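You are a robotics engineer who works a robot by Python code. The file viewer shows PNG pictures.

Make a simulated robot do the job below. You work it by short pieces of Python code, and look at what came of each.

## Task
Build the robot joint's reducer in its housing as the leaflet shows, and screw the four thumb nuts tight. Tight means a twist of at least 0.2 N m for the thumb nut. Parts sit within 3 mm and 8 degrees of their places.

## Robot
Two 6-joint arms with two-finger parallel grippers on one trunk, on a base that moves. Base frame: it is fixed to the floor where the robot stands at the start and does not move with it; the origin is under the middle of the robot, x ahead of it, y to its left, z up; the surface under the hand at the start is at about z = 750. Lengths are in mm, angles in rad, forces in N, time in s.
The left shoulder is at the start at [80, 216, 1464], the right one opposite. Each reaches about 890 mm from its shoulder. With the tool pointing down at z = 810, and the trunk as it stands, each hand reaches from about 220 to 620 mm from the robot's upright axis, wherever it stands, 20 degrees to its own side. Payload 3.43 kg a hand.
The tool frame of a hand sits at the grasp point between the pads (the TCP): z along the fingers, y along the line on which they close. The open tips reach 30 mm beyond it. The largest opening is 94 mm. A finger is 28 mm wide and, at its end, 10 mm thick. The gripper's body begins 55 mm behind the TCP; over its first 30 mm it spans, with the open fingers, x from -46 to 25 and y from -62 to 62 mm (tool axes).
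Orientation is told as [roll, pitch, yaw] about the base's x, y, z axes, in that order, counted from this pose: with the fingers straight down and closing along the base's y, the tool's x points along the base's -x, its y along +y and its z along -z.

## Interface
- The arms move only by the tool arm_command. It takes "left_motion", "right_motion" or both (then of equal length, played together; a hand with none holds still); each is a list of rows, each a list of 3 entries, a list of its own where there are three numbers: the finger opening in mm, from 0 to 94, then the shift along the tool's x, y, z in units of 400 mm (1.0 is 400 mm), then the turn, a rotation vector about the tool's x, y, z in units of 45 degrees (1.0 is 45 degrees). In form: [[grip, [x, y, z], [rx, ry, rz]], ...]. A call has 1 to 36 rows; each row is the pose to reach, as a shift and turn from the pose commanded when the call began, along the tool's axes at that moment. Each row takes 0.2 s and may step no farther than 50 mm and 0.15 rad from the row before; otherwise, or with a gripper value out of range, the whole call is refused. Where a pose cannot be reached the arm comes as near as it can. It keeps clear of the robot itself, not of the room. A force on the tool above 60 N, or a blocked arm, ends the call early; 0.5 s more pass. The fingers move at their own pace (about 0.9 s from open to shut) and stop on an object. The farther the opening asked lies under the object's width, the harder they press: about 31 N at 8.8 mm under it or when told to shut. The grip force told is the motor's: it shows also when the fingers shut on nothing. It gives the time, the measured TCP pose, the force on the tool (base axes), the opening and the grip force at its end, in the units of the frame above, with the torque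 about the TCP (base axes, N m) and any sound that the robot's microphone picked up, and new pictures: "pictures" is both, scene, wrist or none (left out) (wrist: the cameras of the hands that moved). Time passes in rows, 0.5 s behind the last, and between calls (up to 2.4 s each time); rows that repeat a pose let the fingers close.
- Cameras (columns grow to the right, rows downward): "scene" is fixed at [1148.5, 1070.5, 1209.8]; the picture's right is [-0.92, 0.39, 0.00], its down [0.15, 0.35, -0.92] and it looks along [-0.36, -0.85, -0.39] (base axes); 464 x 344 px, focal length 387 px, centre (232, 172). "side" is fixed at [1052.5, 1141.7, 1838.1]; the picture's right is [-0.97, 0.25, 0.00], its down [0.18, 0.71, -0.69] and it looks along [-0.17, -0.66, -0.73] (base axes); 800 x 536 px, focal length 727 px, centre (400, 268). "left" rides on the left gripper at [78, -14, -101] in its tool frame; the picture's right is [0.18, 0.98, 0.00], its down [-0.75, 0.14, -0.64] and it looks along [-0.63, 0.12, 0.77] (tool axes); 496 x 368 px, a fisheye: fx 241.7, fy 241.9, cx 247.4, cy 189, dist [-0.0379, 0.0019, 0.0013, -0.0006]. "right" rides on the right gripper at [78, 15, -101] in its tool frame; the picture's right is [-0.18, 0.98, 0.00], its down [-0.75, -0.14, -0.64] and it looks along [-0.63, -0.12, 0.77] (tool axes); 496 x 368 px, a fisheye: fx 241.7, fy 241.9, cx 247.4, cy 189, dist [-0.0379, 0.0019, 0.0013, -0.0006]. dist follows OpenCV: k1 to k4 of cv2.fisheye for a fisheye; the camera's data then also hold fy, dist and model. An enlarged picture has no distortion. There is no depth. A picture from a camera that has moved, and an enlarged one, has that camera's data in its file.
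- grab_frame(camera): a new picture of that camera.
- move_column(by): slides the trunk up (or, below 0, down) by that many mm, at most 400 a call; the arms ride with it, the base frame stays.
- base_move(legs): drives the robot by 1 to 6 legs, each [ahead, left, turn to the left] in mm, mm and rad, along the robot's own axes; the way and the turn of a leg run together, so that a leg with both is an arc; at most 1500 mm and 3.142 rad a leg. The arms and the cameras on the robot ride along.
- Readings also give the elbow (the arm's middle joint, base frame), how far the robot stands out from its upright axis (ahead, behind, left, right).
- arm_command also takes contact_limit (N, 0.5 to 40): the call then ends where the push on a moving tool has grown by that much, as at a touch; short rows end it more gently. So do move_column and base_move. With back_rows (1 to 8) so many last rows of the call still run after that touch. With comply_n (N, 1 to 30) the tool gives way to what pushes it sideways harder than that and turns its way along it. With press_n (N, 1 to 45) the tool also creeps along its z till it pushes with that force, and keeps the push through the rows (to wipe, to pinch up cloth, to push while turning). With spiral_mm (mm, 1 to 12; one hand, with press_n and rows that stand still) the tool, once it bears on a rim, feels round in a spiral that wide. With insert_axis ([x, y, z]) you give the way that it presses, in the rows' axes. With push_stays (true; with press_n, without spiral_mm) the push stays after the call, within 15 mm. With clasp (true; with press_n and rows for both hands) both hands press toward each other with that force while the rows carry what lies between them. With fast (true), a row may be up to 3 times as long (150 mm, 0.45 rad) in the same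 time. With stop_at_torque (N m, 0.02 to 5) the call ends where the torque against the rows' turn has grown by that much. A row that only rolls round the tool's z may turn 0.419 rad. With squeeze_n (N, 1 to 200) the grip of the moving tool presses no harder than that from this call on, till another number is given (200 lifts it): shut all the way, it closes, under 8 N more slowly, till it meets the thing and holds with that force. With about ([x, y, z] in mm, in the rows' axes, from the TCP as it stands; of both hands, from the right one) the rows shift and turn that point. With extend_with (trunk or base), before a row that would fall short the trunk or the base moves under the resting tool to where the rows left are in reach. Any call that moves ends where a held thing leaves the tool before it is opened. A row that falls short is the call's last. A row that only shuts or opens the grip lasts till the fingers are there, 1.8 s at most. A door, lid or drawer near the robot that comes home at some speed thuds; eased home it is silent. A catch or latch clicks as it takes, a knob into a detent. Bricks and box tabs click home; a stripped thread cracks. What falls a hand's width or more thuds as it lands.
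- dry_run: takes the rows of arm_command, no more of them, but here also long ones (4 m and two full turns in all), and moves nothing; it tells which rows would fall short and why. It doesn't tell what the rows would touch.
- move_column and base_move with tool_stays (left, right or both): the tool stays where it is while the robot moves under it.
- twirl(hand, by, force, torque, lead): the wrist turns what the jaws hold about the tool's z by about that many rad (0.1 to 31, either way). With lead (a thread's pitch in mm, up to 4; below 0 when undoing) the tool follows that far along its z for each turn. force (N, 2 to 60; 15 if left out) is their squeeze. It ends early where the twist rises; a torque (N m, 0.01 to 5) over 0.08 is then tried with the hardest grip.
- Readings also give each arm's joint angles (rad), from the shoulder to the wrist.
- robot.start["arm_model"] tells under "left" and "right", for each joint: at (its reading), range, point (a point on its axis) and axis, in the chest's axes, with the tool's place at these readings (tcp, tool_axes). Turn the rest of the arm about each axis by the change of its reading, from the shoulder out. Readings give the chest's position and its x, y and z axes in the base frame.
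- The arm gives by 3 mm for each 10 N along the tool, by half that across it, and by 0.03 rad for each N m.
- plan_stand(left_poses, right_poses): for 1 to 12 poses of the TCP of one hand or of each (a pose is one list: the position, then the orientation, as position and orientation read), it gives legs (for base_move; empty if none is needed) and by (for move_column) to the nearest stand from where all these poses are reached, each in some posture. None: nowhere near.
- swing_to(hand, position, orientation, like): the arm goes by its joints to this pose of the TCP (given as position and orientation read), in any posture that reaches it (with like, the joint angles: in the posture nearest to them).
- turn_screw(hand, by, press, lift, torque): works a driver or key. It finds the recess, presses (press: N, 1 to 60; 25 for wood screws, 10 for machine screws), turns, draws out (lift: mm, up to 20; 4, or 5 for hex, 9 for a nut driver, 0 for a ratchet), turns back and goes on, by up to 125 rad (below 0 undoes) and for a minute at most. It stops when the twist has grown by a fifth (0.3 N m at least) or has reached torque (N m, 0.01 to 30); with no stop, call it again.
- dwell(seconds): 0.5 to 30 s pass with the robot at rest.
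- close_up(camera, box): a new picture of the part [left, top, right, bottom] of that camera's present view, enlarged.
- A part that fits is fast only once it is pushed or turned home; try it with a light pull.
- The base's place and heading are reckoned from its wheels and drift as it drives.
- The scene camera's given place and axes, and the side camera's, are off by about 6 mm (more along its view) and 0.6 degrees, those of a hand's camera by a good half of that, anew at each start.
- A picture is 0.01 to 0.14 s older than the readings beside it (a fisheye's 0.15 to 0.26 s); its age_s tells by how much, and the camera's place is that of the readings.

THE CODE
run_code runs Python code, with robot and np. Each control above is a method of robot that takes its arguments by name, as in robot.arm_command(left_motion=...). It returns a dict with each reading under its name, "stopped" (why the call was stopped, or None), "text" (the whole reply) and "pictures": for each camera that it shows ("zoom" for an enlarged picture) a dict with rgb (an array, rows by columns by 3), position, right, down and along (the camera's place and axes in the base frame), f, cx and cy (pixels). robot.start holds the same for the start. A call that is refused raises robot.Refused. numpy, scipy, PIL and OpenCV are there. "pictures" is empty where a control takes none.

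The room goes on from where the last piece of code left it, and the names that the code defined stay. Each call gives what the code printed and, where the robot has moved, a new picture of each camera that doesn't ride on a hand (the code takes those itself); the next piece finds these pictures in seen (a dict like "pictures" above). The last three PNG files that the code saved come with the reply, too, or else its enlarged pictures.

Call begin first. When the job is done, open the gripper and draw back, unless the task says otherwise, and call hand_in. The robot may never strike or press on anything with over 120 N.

Request:
begin()

```text
The code runs in /workdir/runs/start0.
time: 0.0
left_position: [481.5, 444.0, 1018.8]
left_orientation: [0.0, 0.0, 0.0]
left_contact_force: [-0.7, -0.8, 0.1]
left_wrist_torque: [0.02, 0.03, 0.01]
left_width: 93.9
left_grasp_force: 0.0
left_joint angles: [0.517, 0.34, 0.0, 1.632, 0.0, -1.97, -0.517]
left_elbow: [216.9, 294.5, 1135.4]
right_position: [462.1, -1.4, 1014.0]
right_orientation: [0.001, 0.0, 0.0]
right_contact_force: [0.4, 0.2, -0.3]
right_wrist_torque: [-0.02, -0.01, 0.0]
right_width: 93.9
right_grasp_force: 0.1
right_joint angles: [-0.511, 0.267, 0.0, 1.721, 0.0, -1.988, 0.511]
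right_elbow: [198.0, -153.8, 1120.8]
trunk travel left (down, up): [-795.0, 45.0]
robot x, y, heading: [3.1, -5.8, 0.004]
stands out: [535.0, 332.0, 506.0, 311.0]
chest position: [0.2, 0.5, 1464.5]
chest axes: [[1.0, 0.0, -0.0002], [0.0, 1.0, -0.0001], [0.0002, 0.0001, 1.0]]
at 0 s; pictures: scene, side
```

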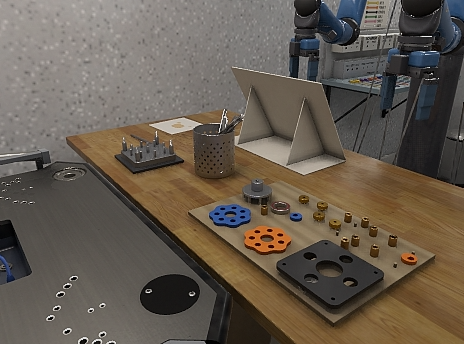

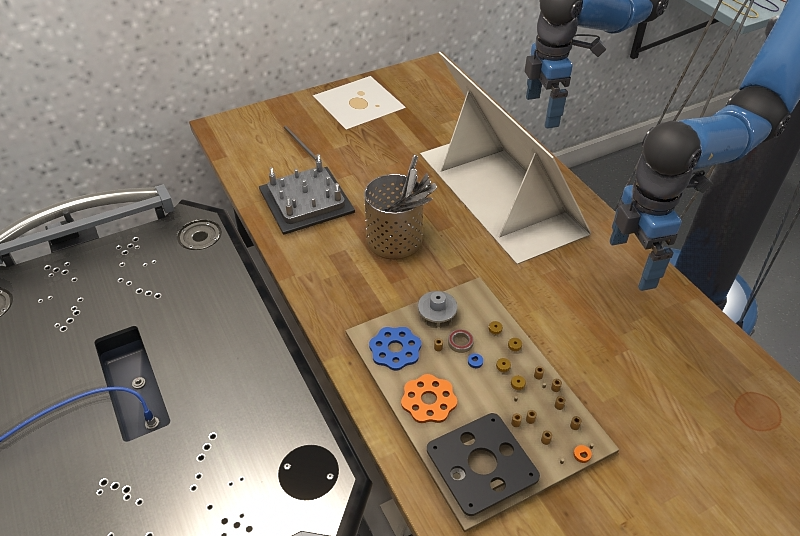

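```python
import cv2, os, json
from PIL import Image
def save(p,name):
    Image.fromarray(np.asarray(p['rgb']).astype('uint8')).save(name)
print(robot.start.keys())
print(robot.start['arm_model'])
l=robot.grab_frame(camera='left'); r=robot.grab_frame(camera='right')
print(l.keys()); print({k:v for k,v in l['pictures']['left'].items() if k!='rgb'})
save(l['pictures']['left'],'l.png'); save(r['pictures']['right'],'r.png')
z=robot.close_up(camera='side',box=[330,270,630,536]); save(z['pictures']['zoom'],'z.png')
print(z['pictures']['zoom']['rgb'].shape)
```

```text
dict_keys(['stopped', 'text', 'time', 'left_position', 'left_orientation', 'left_contact_force', 'left_wrist_torque', 'left_width', 'left_grasp_force', 'left_joint angles', 'left_elbow', 'right_position', 'right_orientation', 'right_contact_force', 'right_wrist_torque', 'right_width', 'right_grasp_force', 'right_joint angles', 'right_elbow', 'trunk travel left (down, up)', 'robot x, y, heading', 'stands out', 'chest position', 'chest axes', 'pictures', 'arm_model'])
{'left': {'at': [0.51662, 0.33982, 0.0, 1.63101, 0.0, -1.97083, -0.51662], 'range': [[-1.8675, 1.8675], [-1.15192, 2.16421], [0.0, 0.0], [0.03491, 2.56563], [-2.86234, 2.86234], [-2.00713, 2.00713], [-3.00197, 3.00197]], 'point': [[79.7, 215.5, 102.1], [79.7, 215.5, 0.2], [111.2, 233.4, -102.3], [215.1, 292.4, -329.1], [309.0, 345.8, -323.6], [481.9, 444.0, -239.4], [482.0, 444.0, -309.4]], 'axis': [[-0.0002, -0.0001, 1.0], [0.494, -0.8695, 0.0], [0.0, 0.0, 0.0], [0.494, -0.8695, 0.0], [-0.8007, -0.4549, -0.3897], [0.494, -0.8695, 0.0], [-0.0002, -0.0001, 1.0]], 'slides': [False, False, False, False, False, False, False], 'tcp': [482.0, 444.1, -444.4], 'tool_axes': [[-1.0, 0.0, -0.0002], [0.0, 1.0, 0.0001], [0.0002, 0.0001, -1.0]]}, 'right': {'at':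 [-0.51086, 0.26616, 0.0, 1.72142, 0.0, -1.98776, 0.51086], 'range': [[-1.8675, 1.8675], [-1.15192, 2.16421], [0.0, 0.0], [0.03491, 2.56563], [-2.86234, 2.86234], [-2.00713, 2.00713], [-3.00197, 3.00197]], 'point': [[79.7, -215.8, 102.1], [79.7, -215.8, 0.2], [104.7, -201.8, -104.7], [194.1, -151.7, -339.7], [288.2, -98.9, -332.4], [460.4, -2.4, -244.9], [460.5, -2.4, -314.9]], 'axis': [[0.0002, 0.0001, -1.0], [0.4889, -0.8724, 0.0], [0.0, 0.0, 0.0], [0.4889, -0.8724, 0.0], [0.7975, 0.447, 0.4051], [0.4889, -0.8724, 0.0001], [0.0002, 0.0, -1.0]], 'slides': [False, False, False, False, False, False, False], 'tcp': [460.5, -2.4, -449.9], 'tool_axes': [[-1.0, 0.0, -0.0002], [0.0, 1.0, 0.0], [0.0002, 0.0, -1.0]]}}
dict_keys(['stopped', 'text', 'taken', 'pictures'])
{'position': array([ 405.1,  429.1, 1118.9]), 'right': array([-1.831e-01,  9.831e-01,  6.000e-04]), 'down': array([0.7551, 0.1402, 0.6403]), 'along': array([ 0.6295,  0.1178, -0.768 ]), 'f': 241.7, 'cx': 247.4, 'cy': 189.0, 'fy': 241.9, 'dist': array([-0.0379,  0.0019,  0.0013, -0.0006]), 'model': 'fisheye', 'age_s': 0.191}
(536, 800, 3)
at 0 s; pictures: l.png, r.png, z.png
```

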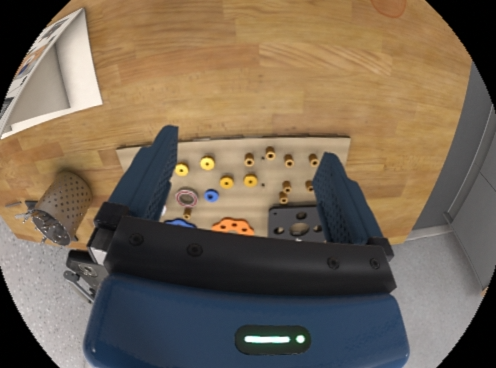

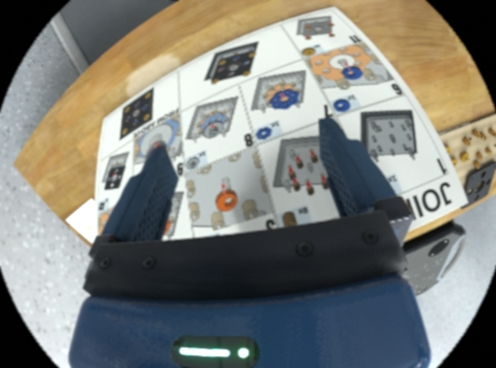

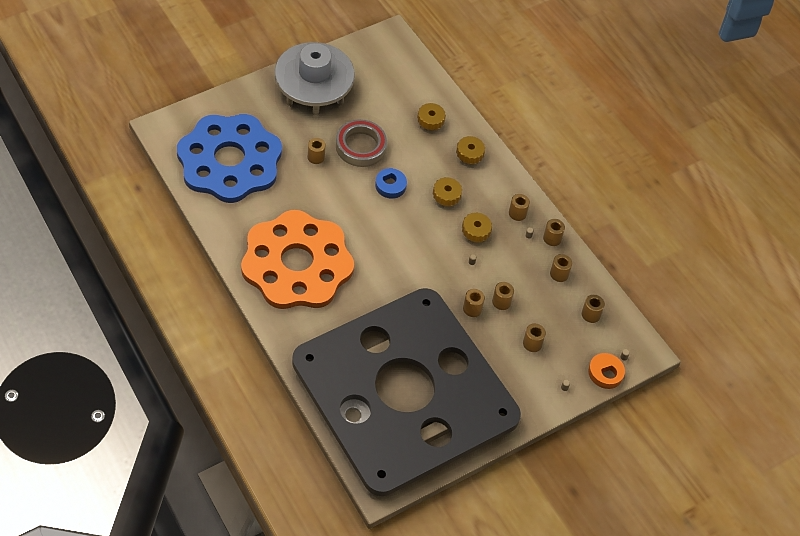

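```python
from scipy.spatial.transform import Rotation as Rot
R0=np.diag([-1.,1,-1])
def ori2R(o): return Rot.from_euler('xyz',o).as_matrix()@R0
def R2ori(R): return Rot.from_matrix(R@R0).as_euler('xyz')
def zoom(cam,box,name=None,flip=False):
    z=robot.close_up(camera=cam,box=[int(b) for b in box])['pictures']['zoom']
    if name:
        im=np.asarray(z['rgb']).astype('uint8')
        if flip: im=im[::-1,::-1]
        Image.fromarray(im).save(name)
    return z
z=zoom('right',[80,0,480,260],'a.png',True)
print({k:v for k,v in z.items() if k!='rgb'}, z['rgb'].shape)
z=zoom('side',[240,130,380,240],'b.png')
z=zoom('scene',[105,120,195,185],'c.png')
```

```text
{'position': array([ 383.3,   12.1, 1113.5]), 'right': array([ 1.839e-01,  9.829e-01, -9.000e-04]), 'down': array([ 0.7541, -0.1406,  0.6416]), 'along': array([ 0.6305, -0.1187, -0.7671]), 'f': 145.3, 'cx': 184.2, 'cy': 311.4, 'age_s': 0.234} (496, 496, 3)
at 0 s; pictures: a.png, b.png, c.png
```

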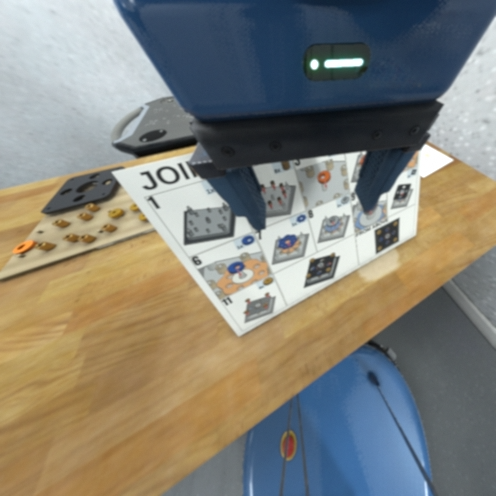

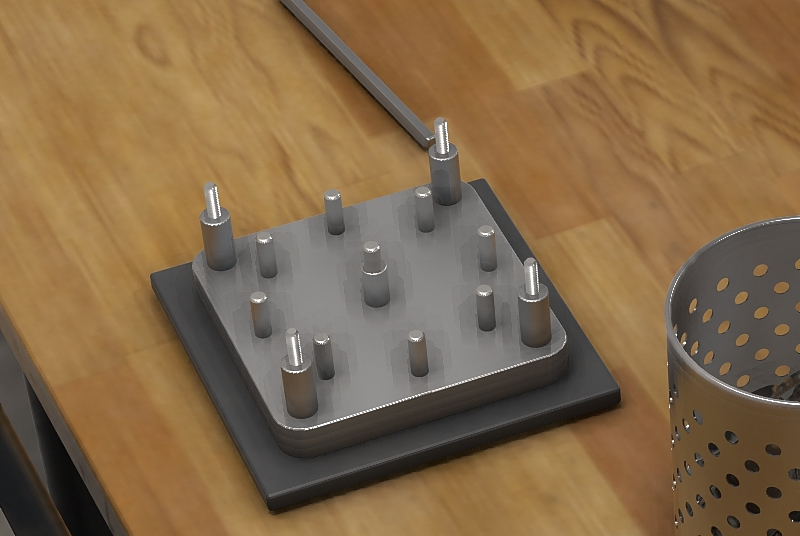

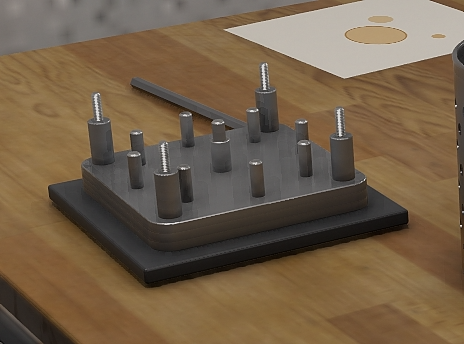

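```python
def ray(p,u,v):
    f=p['f']; fy=p.get('fy',f)
    x=(u-p['cx'])/f; y=(v-p['cy'])/fy
    if p.get('model')=='fisheye':
        td=np.hypot(x,y); k=p['dist']; t=td
        for _ in range(12):
            t=td/(1+k[0]*t**2+k[1]*t**4+k[2]*t**6+k[3]*t**8)
        s=np.sin(t)/max(td,1e-12)
        d=np.array(p['right'])*x*s+np.array(p['down'])*y*s+np.array(p['along'])*np.cos(t)
    else:
        d=np.array(p['right'])*x+np.array(p['down'])*y+np.array(p['along'])
    return np.array(p['position'],float), d/np.linalg.norm(d)
def proj(p,P):
    P=np.asarray(P,float); d=P-np.array(p['position'])
    x=d@np.array(p['right']); y=d@np.array(p['down']); z=d@np.array(p['along'])
    f=p['f']; fy=p.get('fy',f)
    if p.get('model')=='fisheye':
        r=np.hypot(x,y); t=np.arctan2(r,z); k=p['dist']
        td=t*(1+k[0]*t**2+k[1]*t**4+k[2]*t**6+k[3]*t**8)
        return np.stack([p['cx']+f*td*x/r,p['cy']+fy*td*y/r],-1)
    return np.stack([p['cx']+f*x/z,p['cy']+fy*y/z],-1)
def onz(p,u,v,z):
    o,d=ray(p,u,v); return o+d*(z-o[2])/d[2]
def tri(obs):
    A=np.zeros((3,3));b=np.zeros(3)
    rs=[ray(*o) for o in obs]
    for o,d in rs:
        M=np.eye(3)-np.outer(d,d);A+=M;b+=M@o
    P=np.linalg.solve(A,b)
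    return P,[float(np.linalg.norm(np.cross(P-o,d))) for o,d in rs]
np.set_printoptions(precision=2,suppress=True,linewidth=160)
S=robot.start['pictures']['side']; C=robot.start['pictures']['scene']
print({k:v for k,v in S.items() if k!='rgb'})
for n,a,b in [('leaf top R',(440,52),(232,67)),('leaf top L',(553,158),(322,83)),('leaf bot L',(590,235),(346,160)),('foot',(518,262),(303,175)),('shaft',(305,178),(147,147)),('board corner',(618,452),(435,256)),('board c2',(346,329),(188,212)),('cup',(394,194),(214,130)),('hub',(438,298),(257,180))]:
    print(n,*tri([(S,*a),(C,*b)]))
```

```text
{'position': array([1052.5, 1141.7, 1838.1]), 'right': array([-0.97,  0.25,  0.  ]), 'down': array([ 0.18,  0.71, -0.69]), 'along': array([-0.17, -0.66, -0.73]), 'f': 726.8, 'cx': 400.0, 'cy': 268.0, 'age_s': 0.039}
leaf top R [ 625.07 -176.72 1033.22] [2.360653053660946, 2.3606530536609784]
leaf top L [ 535.57  219.09 1035.55] [1.2962319149317305, 1.2962319149318993]
leaf bot L [404.47 194.62 792.05] [0.3260131876999272, 0.3260131876999741]
foot [570.64 218.97 779.53] [0.2356879981893472, 0.23568799818943273]
shaft [ 945.53 -111.91  808.92] [1.5056205718709441, 1.5056205718710438]
board corner [571.36 664.84 792.54] [0.19270854581112212, 0.1927085458110573]
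board c2 [938.57 305.31 782.3 ] [2.5917948417007453, 2.5917948417006986]
cup [794.5   96.82 904.78] [2.2757618437281386, 2.2757618437278473]
hub [770.19 322.36 840.74] [1.2111907256800722, 1.2111907256798973]
at 0 s; pictures: none, as the robot has not moved
```

```python
for z in (750,780):
  print(z)
  for n,a in [('far corner',(190,122)),('far edge',(430,534)),('near',(800,418)),('near2',(620,205)),('corner',(437,55)),('foot',(518,262)),('foot2',(590,235)),('foot3',(420,152)),('housing',(305,200)),('cup',(394,240))]:
    print(n,onz(S,*a,z))
print(onz(C,66,138,750),onz(C,66,138,780))
print(tri([(S,190,122),(C,66,138)]))
L0=l['pictures']['left']
print(tri([(S,618,452),(L0,350,137)]), tri([(S,518,262),(L0,102,104)]))
def ortho(p,x0,x1,y0,y1,z,res):
    # image: up = +x, left = +y
    xs=np.arange(x1,x0,-res); ys=np.arange(y1,y0,-res)
    X,Y=np.meshgrid(xs,ys,indexing='ij')
    uv=proj(p,np.stack([X,Y,np.full_like(X,z)],-1)).astype('float32')
    return cv2.remap(np.asarray(p['rgb']).astype('uint8'),uv[...,0],uv[...,1],cv2.INTER_CUBIC)
im=ortho(S,100.,1300.,-600.,1000.,750,1.5)
Image.fromarray(im).save('a.png')
```

```text
750
far corner [1187.73 -475.58  750.  ]
far edge [892.43 701.87 750.  ]
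near [219.11 663.85 750.  ]
near2 [272.9   83.87 750.  ]
corner [ 490.08 -629.46  750.  ]
foot [557.03 193.42 750.  ]
foot2 [378.62 156.27 750.  ]
foot3 [ 655.54 -212.22  750.  ]
housing [ 953.36 -107.95  750.  ]
cup [790.17  66.58 750.  ]
780
far corner [1184.   -430.99  780.  ]
far edge [896.85 714.   780.  ]
near [242.09 677.02 780.  ]
near2 [294.39 113.04 780.  ]
corner [ 505.59 -580.63  780.  ]
foot [570.69 219.56 780.  ]
foot2 [397.2  183.44 780.  ]
foot3 [ 666.48 -174.89  780.  ]
housing [956.09 -73.5  780.  ]
cup [797.41  96.22 780.  ]
[1184.33 -515.78  750.  ] [1181.99 -412.28  780.  ]
(array([1183.9 , -444.08,  770.98]), [1.2093505003151321, 1.2093505003150988])
(array([552.12, 646.04, 750.92]), [0.00017976979520715195, 0.0001797697954454836]) (array([558.16, 194.61, 752.6 ]), [0.8302113026551721, 0.830211302655238])
at 0 s; pictures: a.png
```

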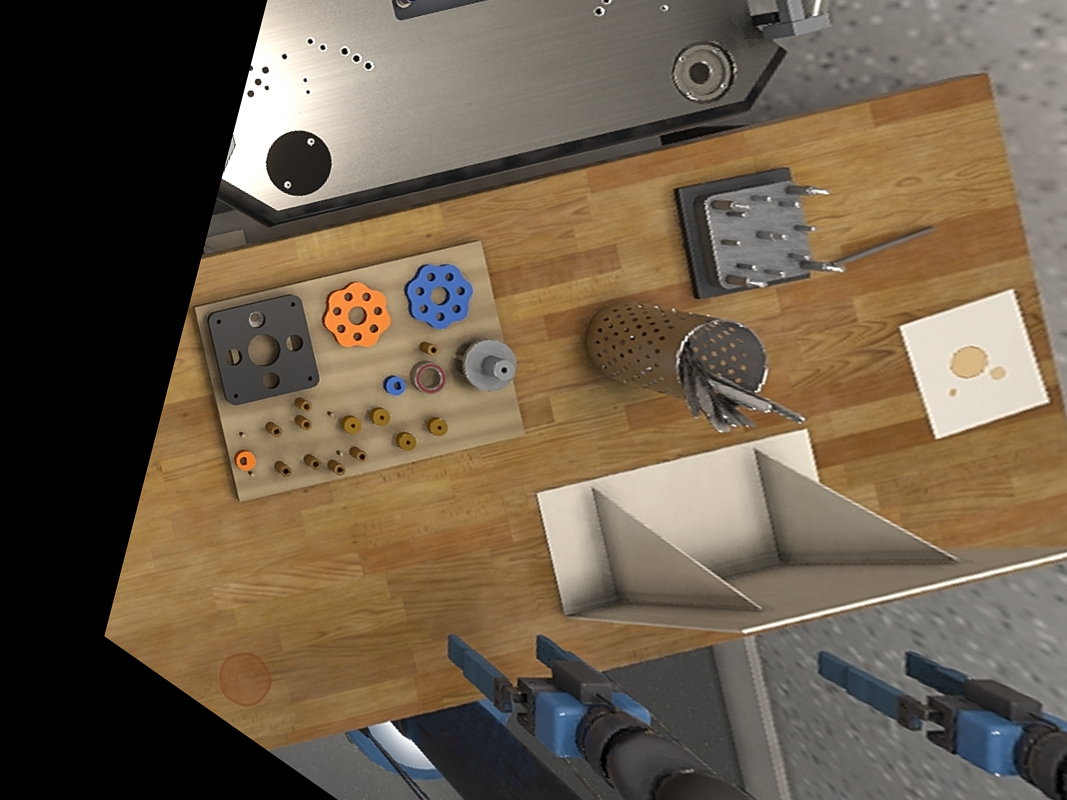

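```python
R_0=r['pictures']['right']
print('top-left',tri([(S,553,158),(C,322,83),(R_0,467,203)]))
print('bot-left',tri([(S,590,235),(R_0,335,7),(L0,85,8)]))
print('baseboard',onz(S,570,172,0),onz(S,690,125,0))
ST=dict(robot.start)
def upd(res):
    global ST
    if 'left_position' in res: ST=res
    return res
def pose(h): return np.array(ST[h+'_position'],float), ori2R(ST[h+'_orientation'])
def show(h=None):
    for k in ([h] if h else ['left','right']):
        print(k,'p',np.array(ST[k+'_position']),'o',np.round(ST[k+'_orientation'],3).tolist(),'F',np.array(ST[k+'_contact_force']),'T',np.array(ST[k+'_wrist_torque']),'w',ST[k+'_width'],'g',ST[k+'_grasp_force'],'stop',ST.get('stopped'))
GR={'left':94.,'right':94.}
def mkrows(h,targets,step=40.,rstep=0.13,start=None):
    # targets: list of (p,R,grip); straight lines between them
    p0,Ra=start if start is not None else pose(h)
    rows=[];pp,Rp=p0,Ra
    for p,R,g in targets:
        p=np.array(p,float)
        rv=Rot.from_matrix(Rp.T@R).as_rotvec()
        n=max(1,int(np.ceil(max(np.linalg.norm(p-pp)/step,np.linalg.norm(rv)/rstep))))
        for i in range(1,n+1):
            pi=pp+(p-pp)*i/n; Ri=Rp@Rot.from_rotvec(rv*i/n).as_matrix()
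            rows.append([float(g),(Ra.T@(pi-p0)/400).tolist(),(Rot.from_matrix(Ra.T@Ri).as_rotvec()/(np.pi/4)).tolist()])
        pp,Rp=p,R
    return rows
def dry(h,p,o):
    R=ori2R(o); p0,Ra=pose(h)
    rows=mkrows(h,[(p,R,GR[h])],step=60,rstep=0.2)
    print(robot.dry_run(**{h+'_motion':rows[:36]})['text'])
for ps in ([[948,-116,800,0,0,0.23]],):
    for h in ('left','right'):
        try:
            print(h,robot.plan_stand(**{h+'_poses':ps})['text'])
        except Exception as e: print(e)
dry('right',[340,-20,1040],[0,-0.5,0.23])
```

```text
top-left (array([ 517.29,  188.26, 1017.76]), [7.502232901515573, 12.281683538695965, 6.786138937274836])
bot-left (array([371.23, 146.49, 740.79]), [1.5520608573523704, 4.332918179027081, 3.4873192658717387])
baseboard [-160.29 -874.07    0.  ] [ -782.71 -1039.       0.  ]
left legs: [[225.0, -375.0, 0.0], [0.0, 0.0, -0.524]]
by: -300.0
right legs: [[150.0, -75.0, 0.0], [0.0, 0.0, 1.047]]
by: -300.0
every row is in reach
at 0 s; pictures: scene, side
```

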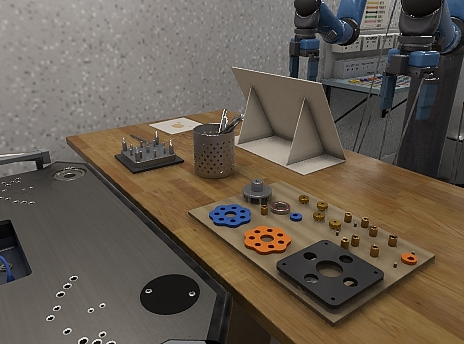

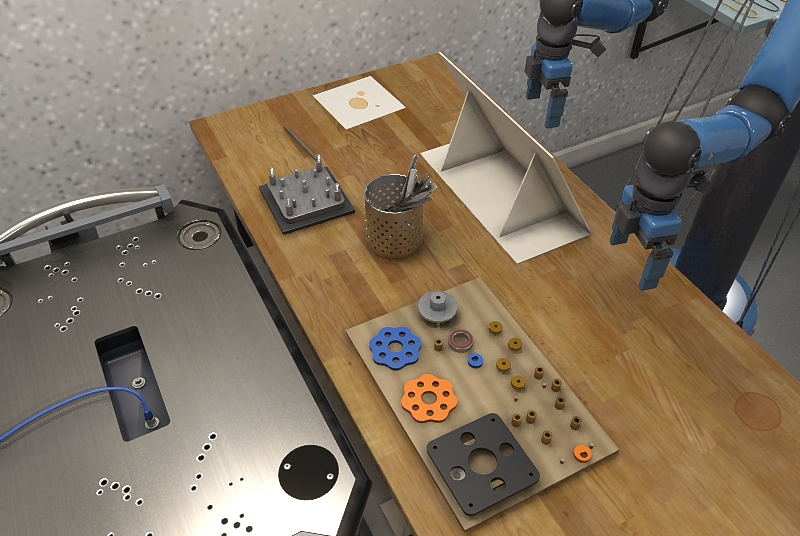

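```python
def cmd(h,rows,**kw):
    res=upd(robot.arm_command(**{h+'_motion':rows},**kw))
    GR[h]=rows[-1][0]
    if res['stopped']: print('STOPPED:',res['stopped'])
    return res
def go(h,p,o=None,g=None,step=40.,rstep=0.13,hold=0,**kw):
    p0,Ra=pose(h)
    R=Ra if o is None else (o if np.ndim(o)==2 else ori2R(o))
    g=GR[h] if g is None else g
    rows=mkrows(h,[(p,R,g)],step,rstep)
    assert len(rows)+hold<=36,len(rows)
    rows+= [rows[-1]]*hold
    return cmd(h,rows,**kw)
def pic(cam,name=None,flip=False):
    p=robot.grab_frame(camera=cam)['pictures'][cam]
    if name:
        im=np.asarray(p['rgb']).astype('uint8')
        Image.fromarray(im[::-1,::-1] if flip else im).save(name)
    return p
res=go('right',[350,-40,1040],[0,-0.6,0.23]); print(res['text'])
p=pic('right','a.png',True)
```

```text
time: 1.6
left_position: [483.5, 444.3, 1018.1]
left_orientation: [0.0, 0.0, 0.0]
left_contact_force: [0.7, 0.1, -0.5]
left_wrist_torque: [0.02, 0.02, -0.04]
left_width: 93.9
left_grasp_force: 0.0
left_joint angles: [0.517, 0.34, 0.0, 1.628, 0.0, -1.969, -0.517]
left_elbow: [216.9, 294.5, 1135.4]
right_position: [349.8, -41.4, 1040.8]
right_orientation: [0.003, -0.602, 0.224]
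right_contact_force: [-0.2, 0.6, 0.2]
right_wrist_torque: [0.0, -0.04, -0.02]
right_width: 93.9
right_grasp_force: 0.1
right_joint angles: [-0.763, -0.347, 0.0, 2.351, -0.295, -1.473, 0.487]
right_elbow: [13.4, -277.2, 1109.6]
right joints allow a turn about the tool's z of: [2.443, -3.491]
trunk travel left (down, up): [-795.0, 45.0]
robot x, y, heading: [3.1, -5.9, 0.004]
stands out: [536.0, 332.0, 507.0, 355.0]
chest position: [0.8, 0.9, 1464.7]
chest axes: [[1.0, 0.0, -0.0007], [0.0, 1.0, -0.0003], [0.0007, 0.0003, 1.0]]
at 2 s; pictures: scene, side, a.png
```

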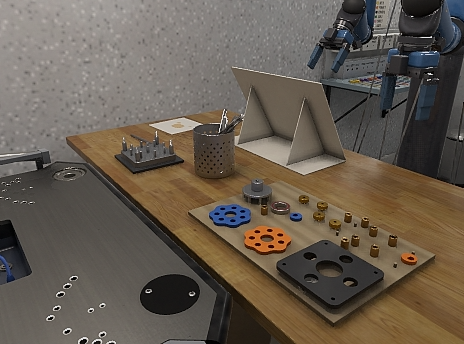

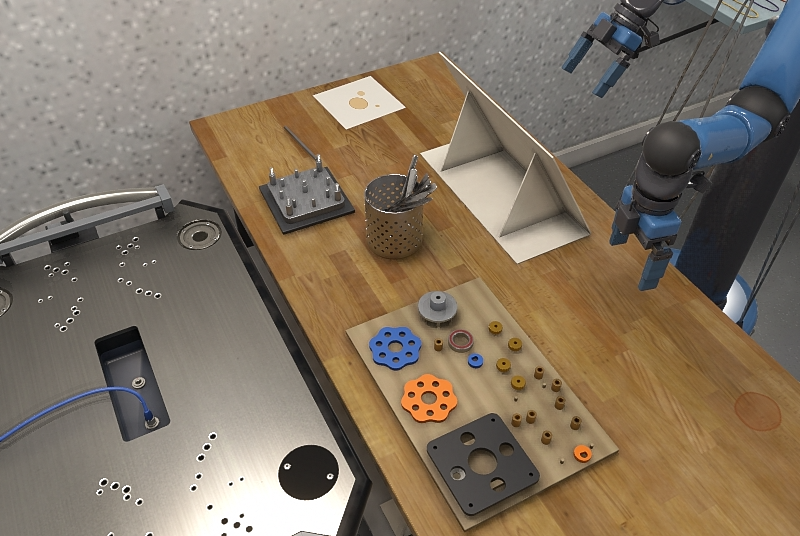

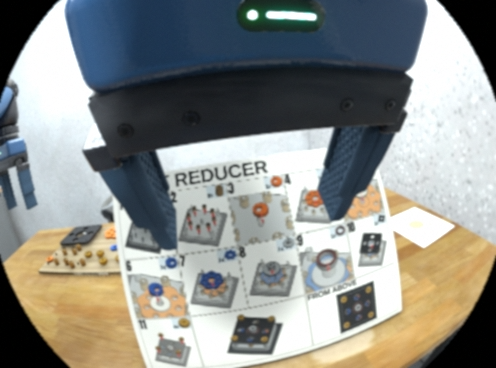

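```python
res=go('right',[370,-30,1060],[0,-0.85,0.23]); show('right')
p=pic('right','a.png',True)
RL=p
```

```text
right p [ 369.3  -29.  1058.9] o [-0.003, -0.849, 0.232] F [-0.7 -1.2  1.1] T [ 0.01 -0.02 -0.02] w 93.9 g 0.0 stop None
at 2 s; pictures: scene, side, a.png
```

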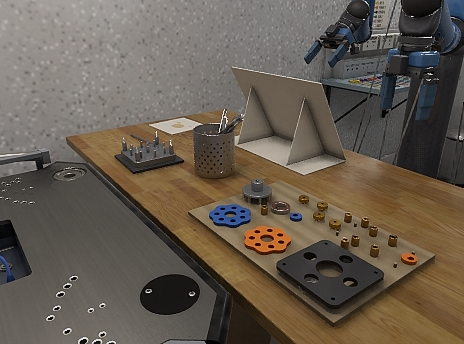

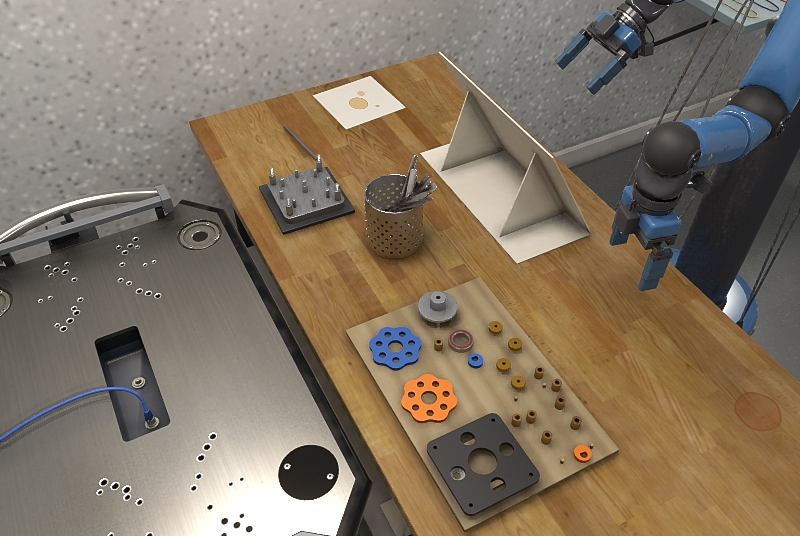

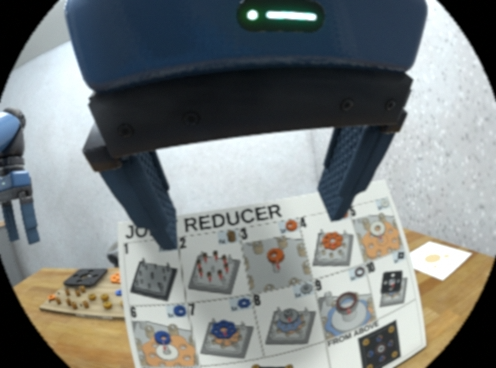

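```python
def zf(cam,box,name):
    l,t,r_,b=box
    z=zoom(cam,[496-r_,368-b,496-l,368-t],name,True)
    im=Image.open(name); im.resize((900,900),Image.LANCZOS).save(name)
    return z
zf('right',[120,238,186,304],'a.png');zf('right',[178,226,248,296],'b.png');zf('right',[238,218,312,292],'c.png')
```

```text
at 2 s; pictures: a.png, b.png, c.png
```

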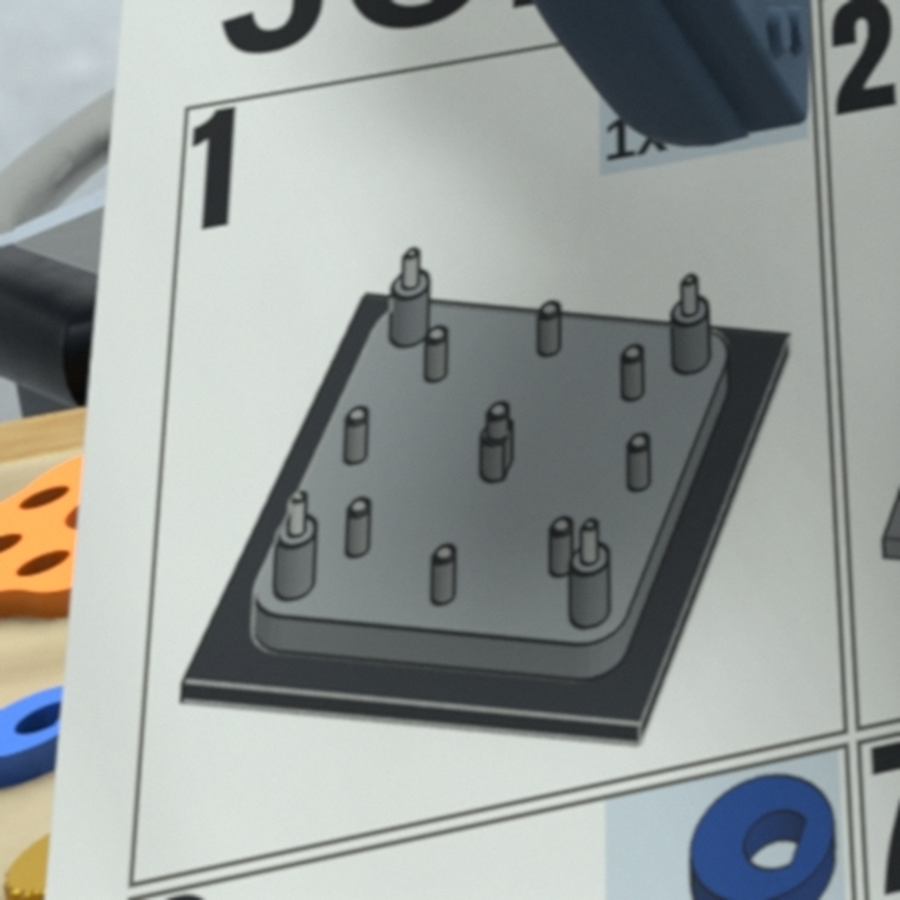

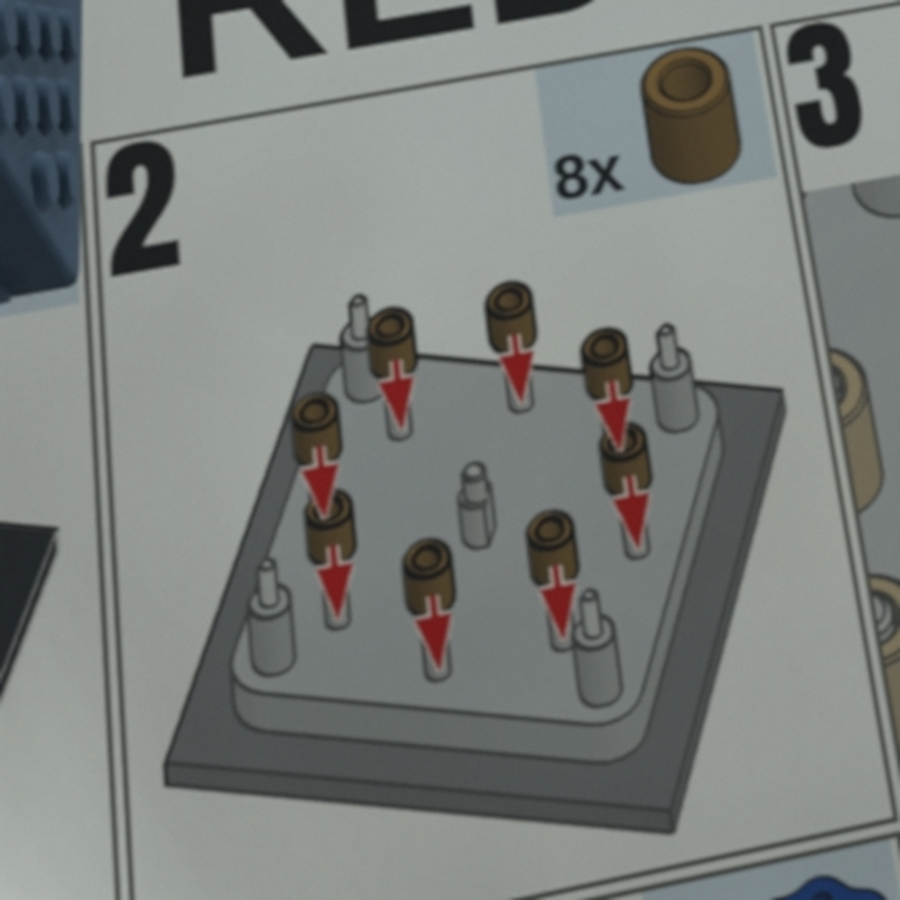

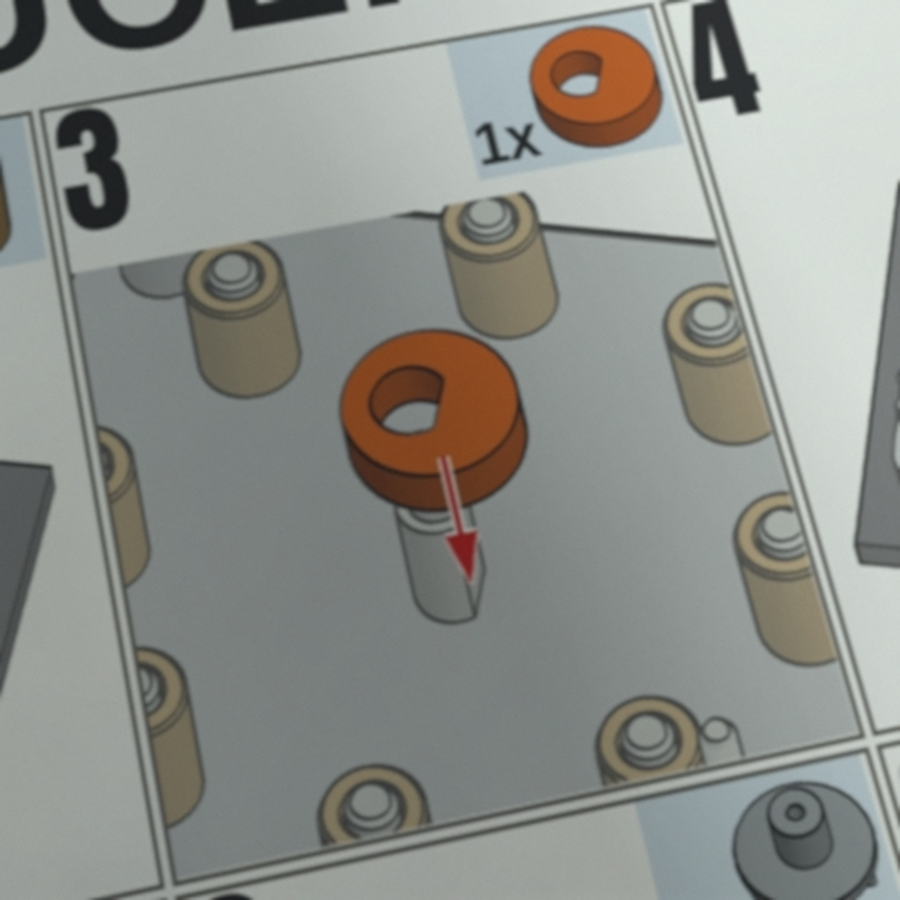

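```python
zf('right',[300,208,364,272],'a.png');zf('right',[348,200,410,262],'b.png');zf('right',[130,300,198,368],'c.png')
```

```text
at 2 s; pictures: a.png, b.png, c.png
```

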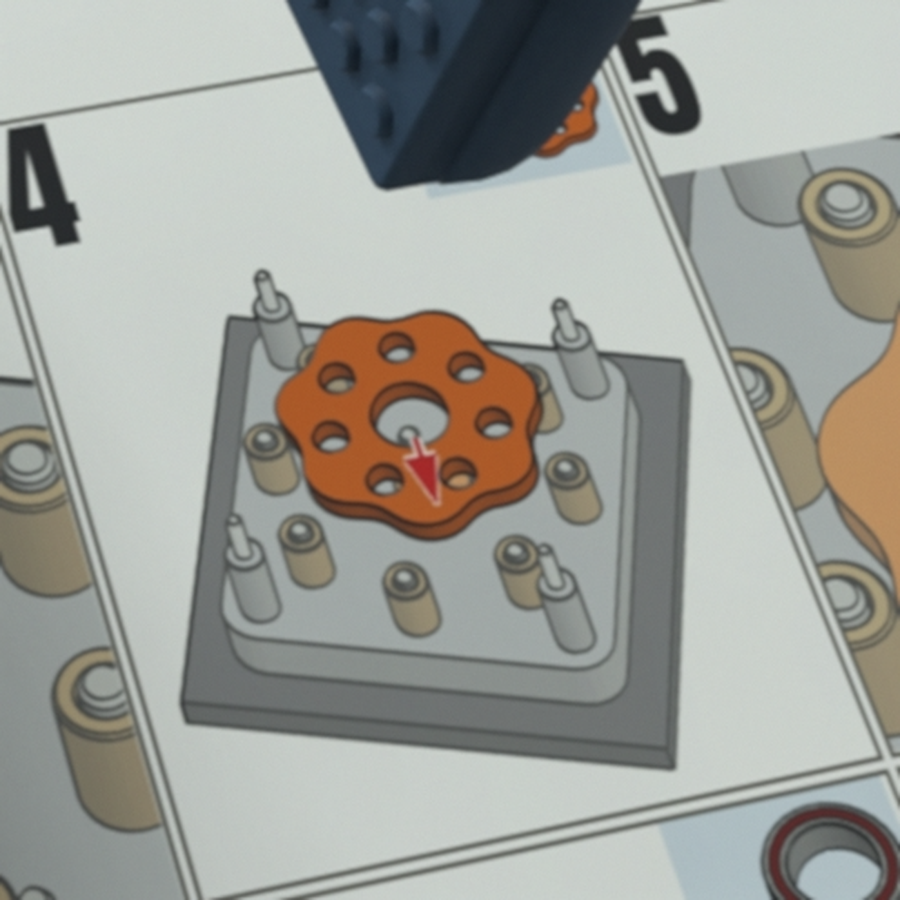

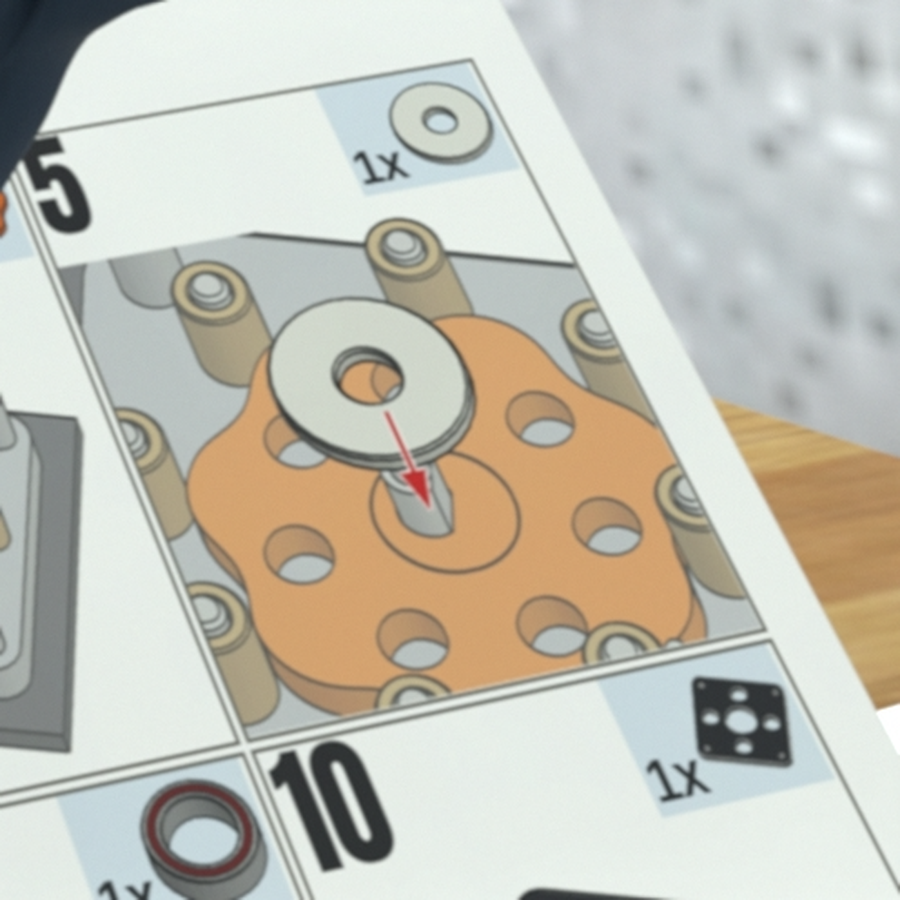

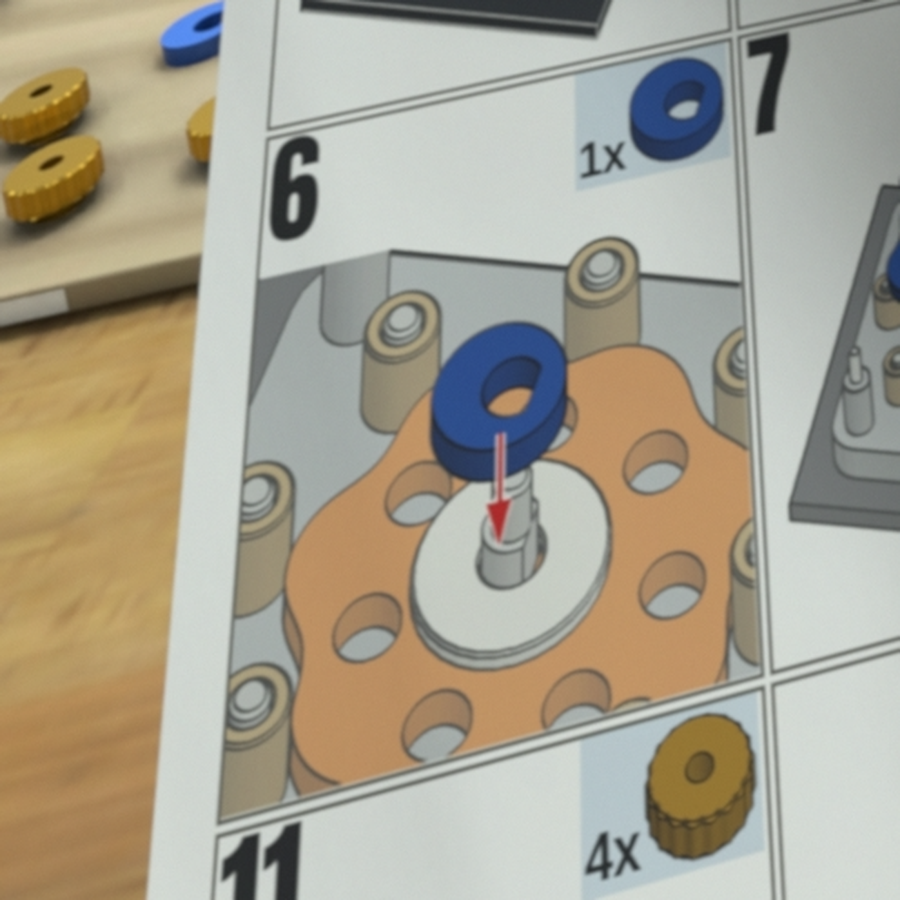

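```python
zf('right',[190,294,260,364],'a.png');zf('right',[252,282,322,352],'b.png');zf('right',[312,264,382,334],'c.png')
```

```text
at 2 s; pictures: a.png, b.png, c.png
```

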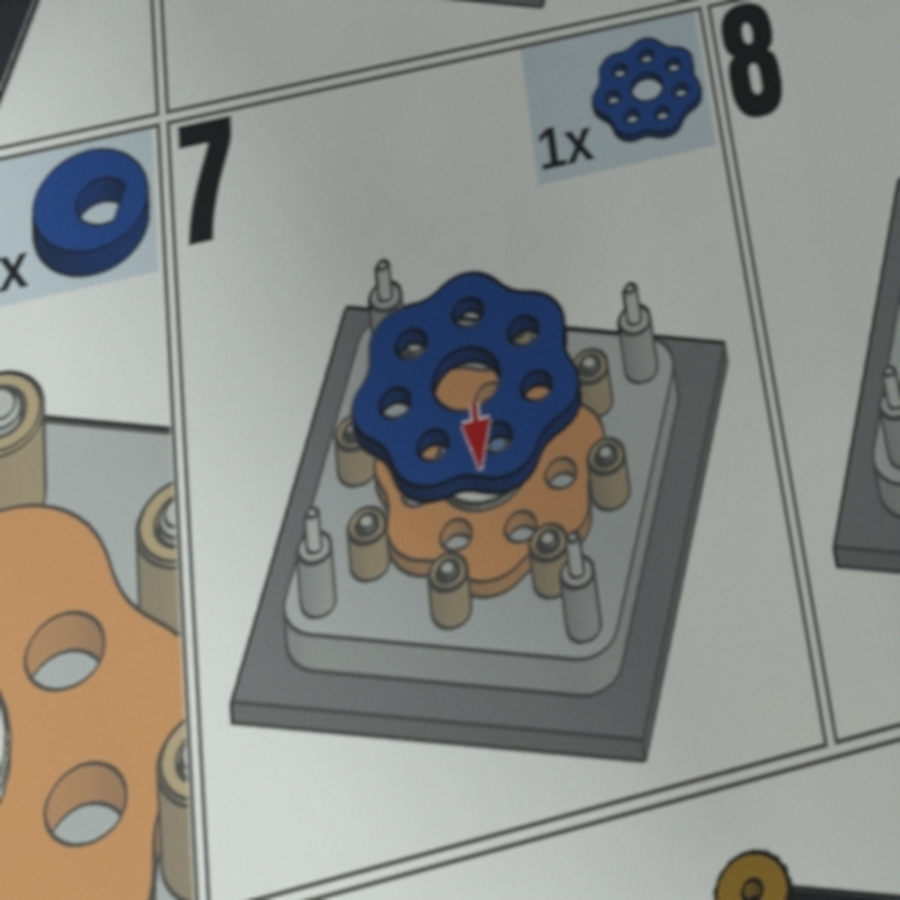

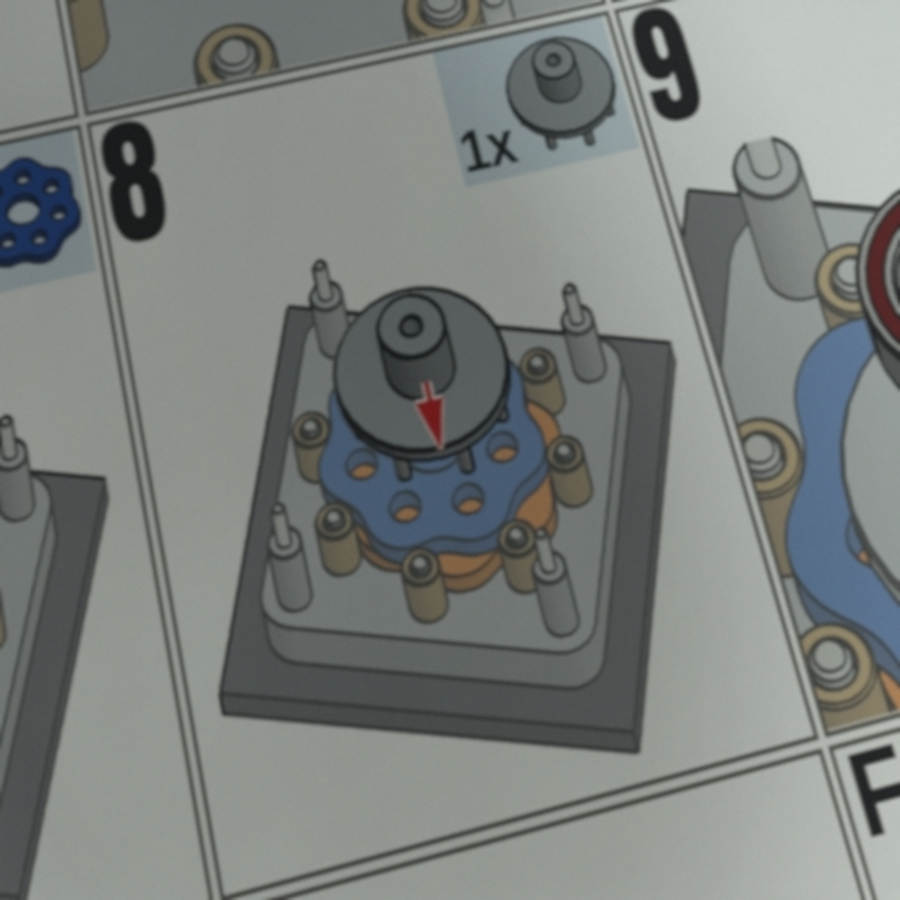

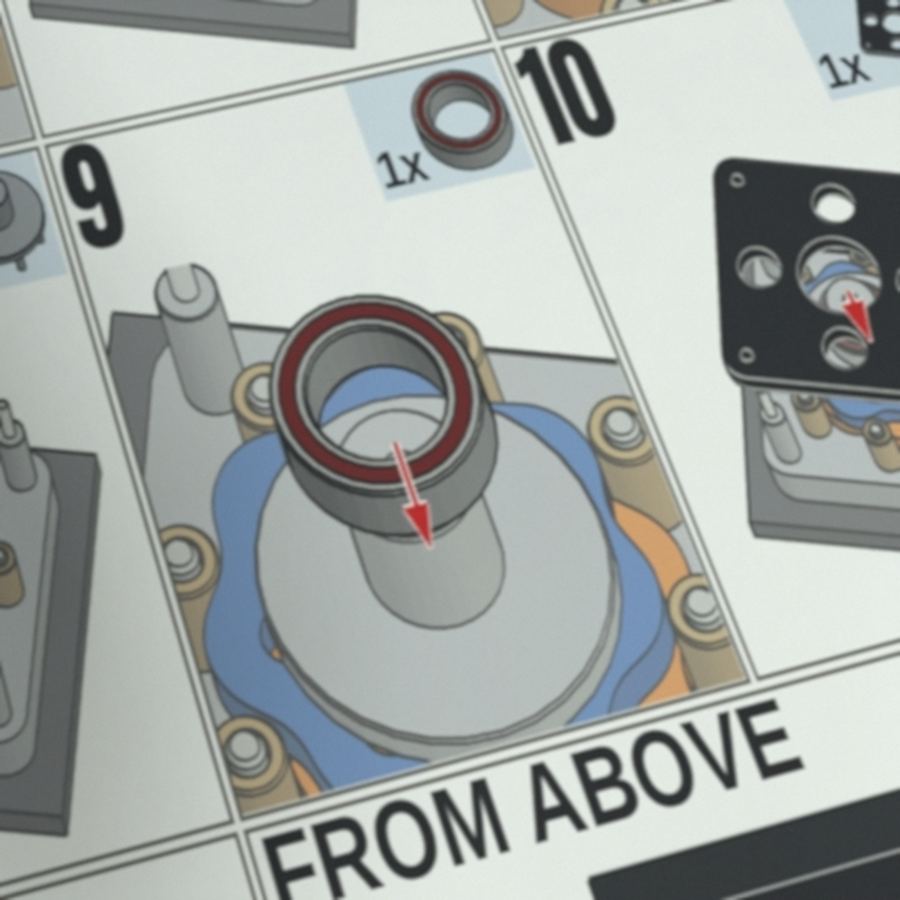

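```python
zf('right',[362,252,422,312],'a.png')
res=go('right',[330,-40,1010],[0,-0.55,0.23]); show('right')
p=pic('right','b.png',True)
```

```text
right p [ 328.9  -41.7 1010.7] o [-0.001, -0.552, 0.238] F [-0.7  0.2  0. ] T [-0.01  0.    0.01] w 93.9 g 0.0 stop None
at 3 s; pictures: scene, side, a.png, b.png
```

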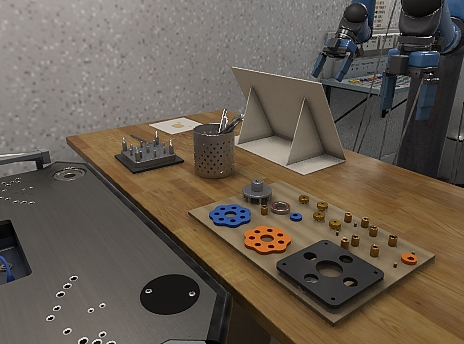

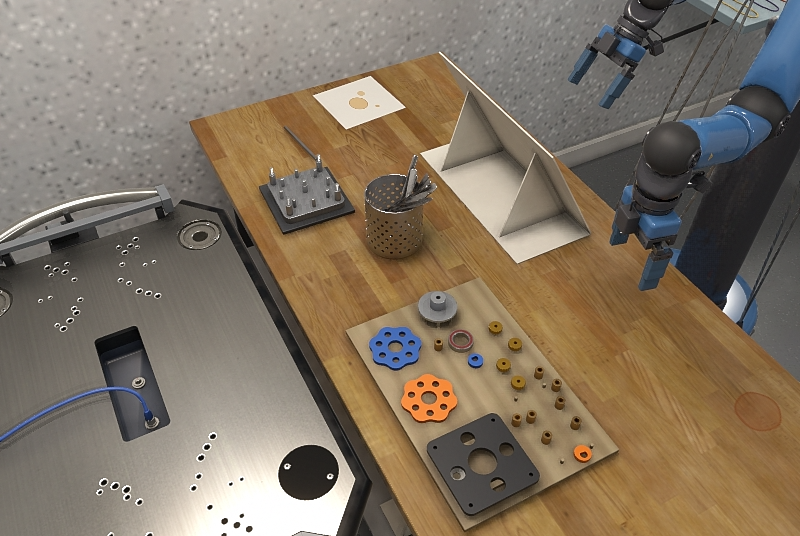

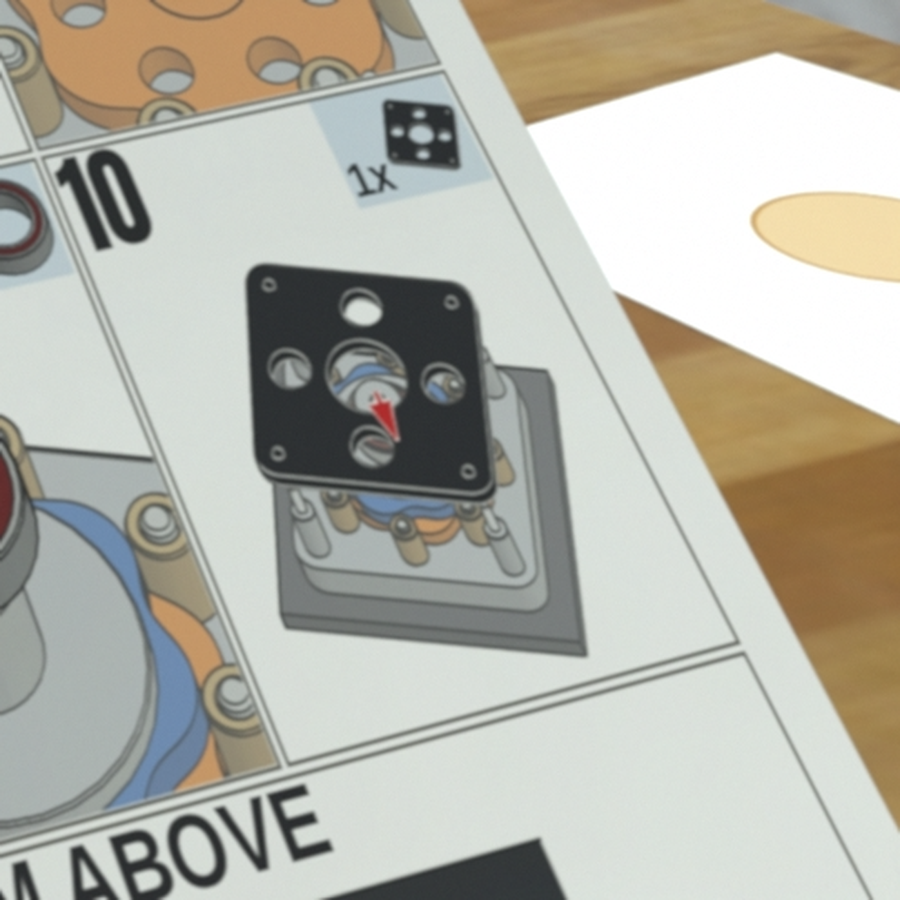

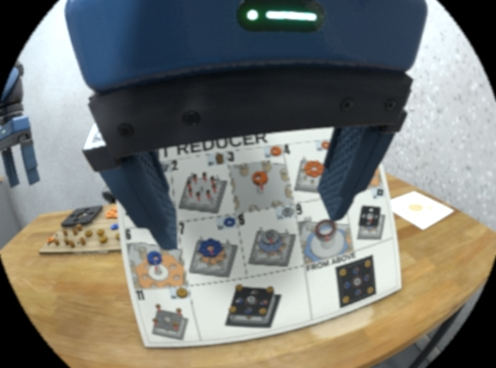

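```python
zf('right',[135,282,201,348],'a.png');zf('right',[215,272,290,340],'b.png');zf('right',[322,248,388,314],'c.png')
```

```text
at 3 s; pictures: a.png, b.png, c.png
```

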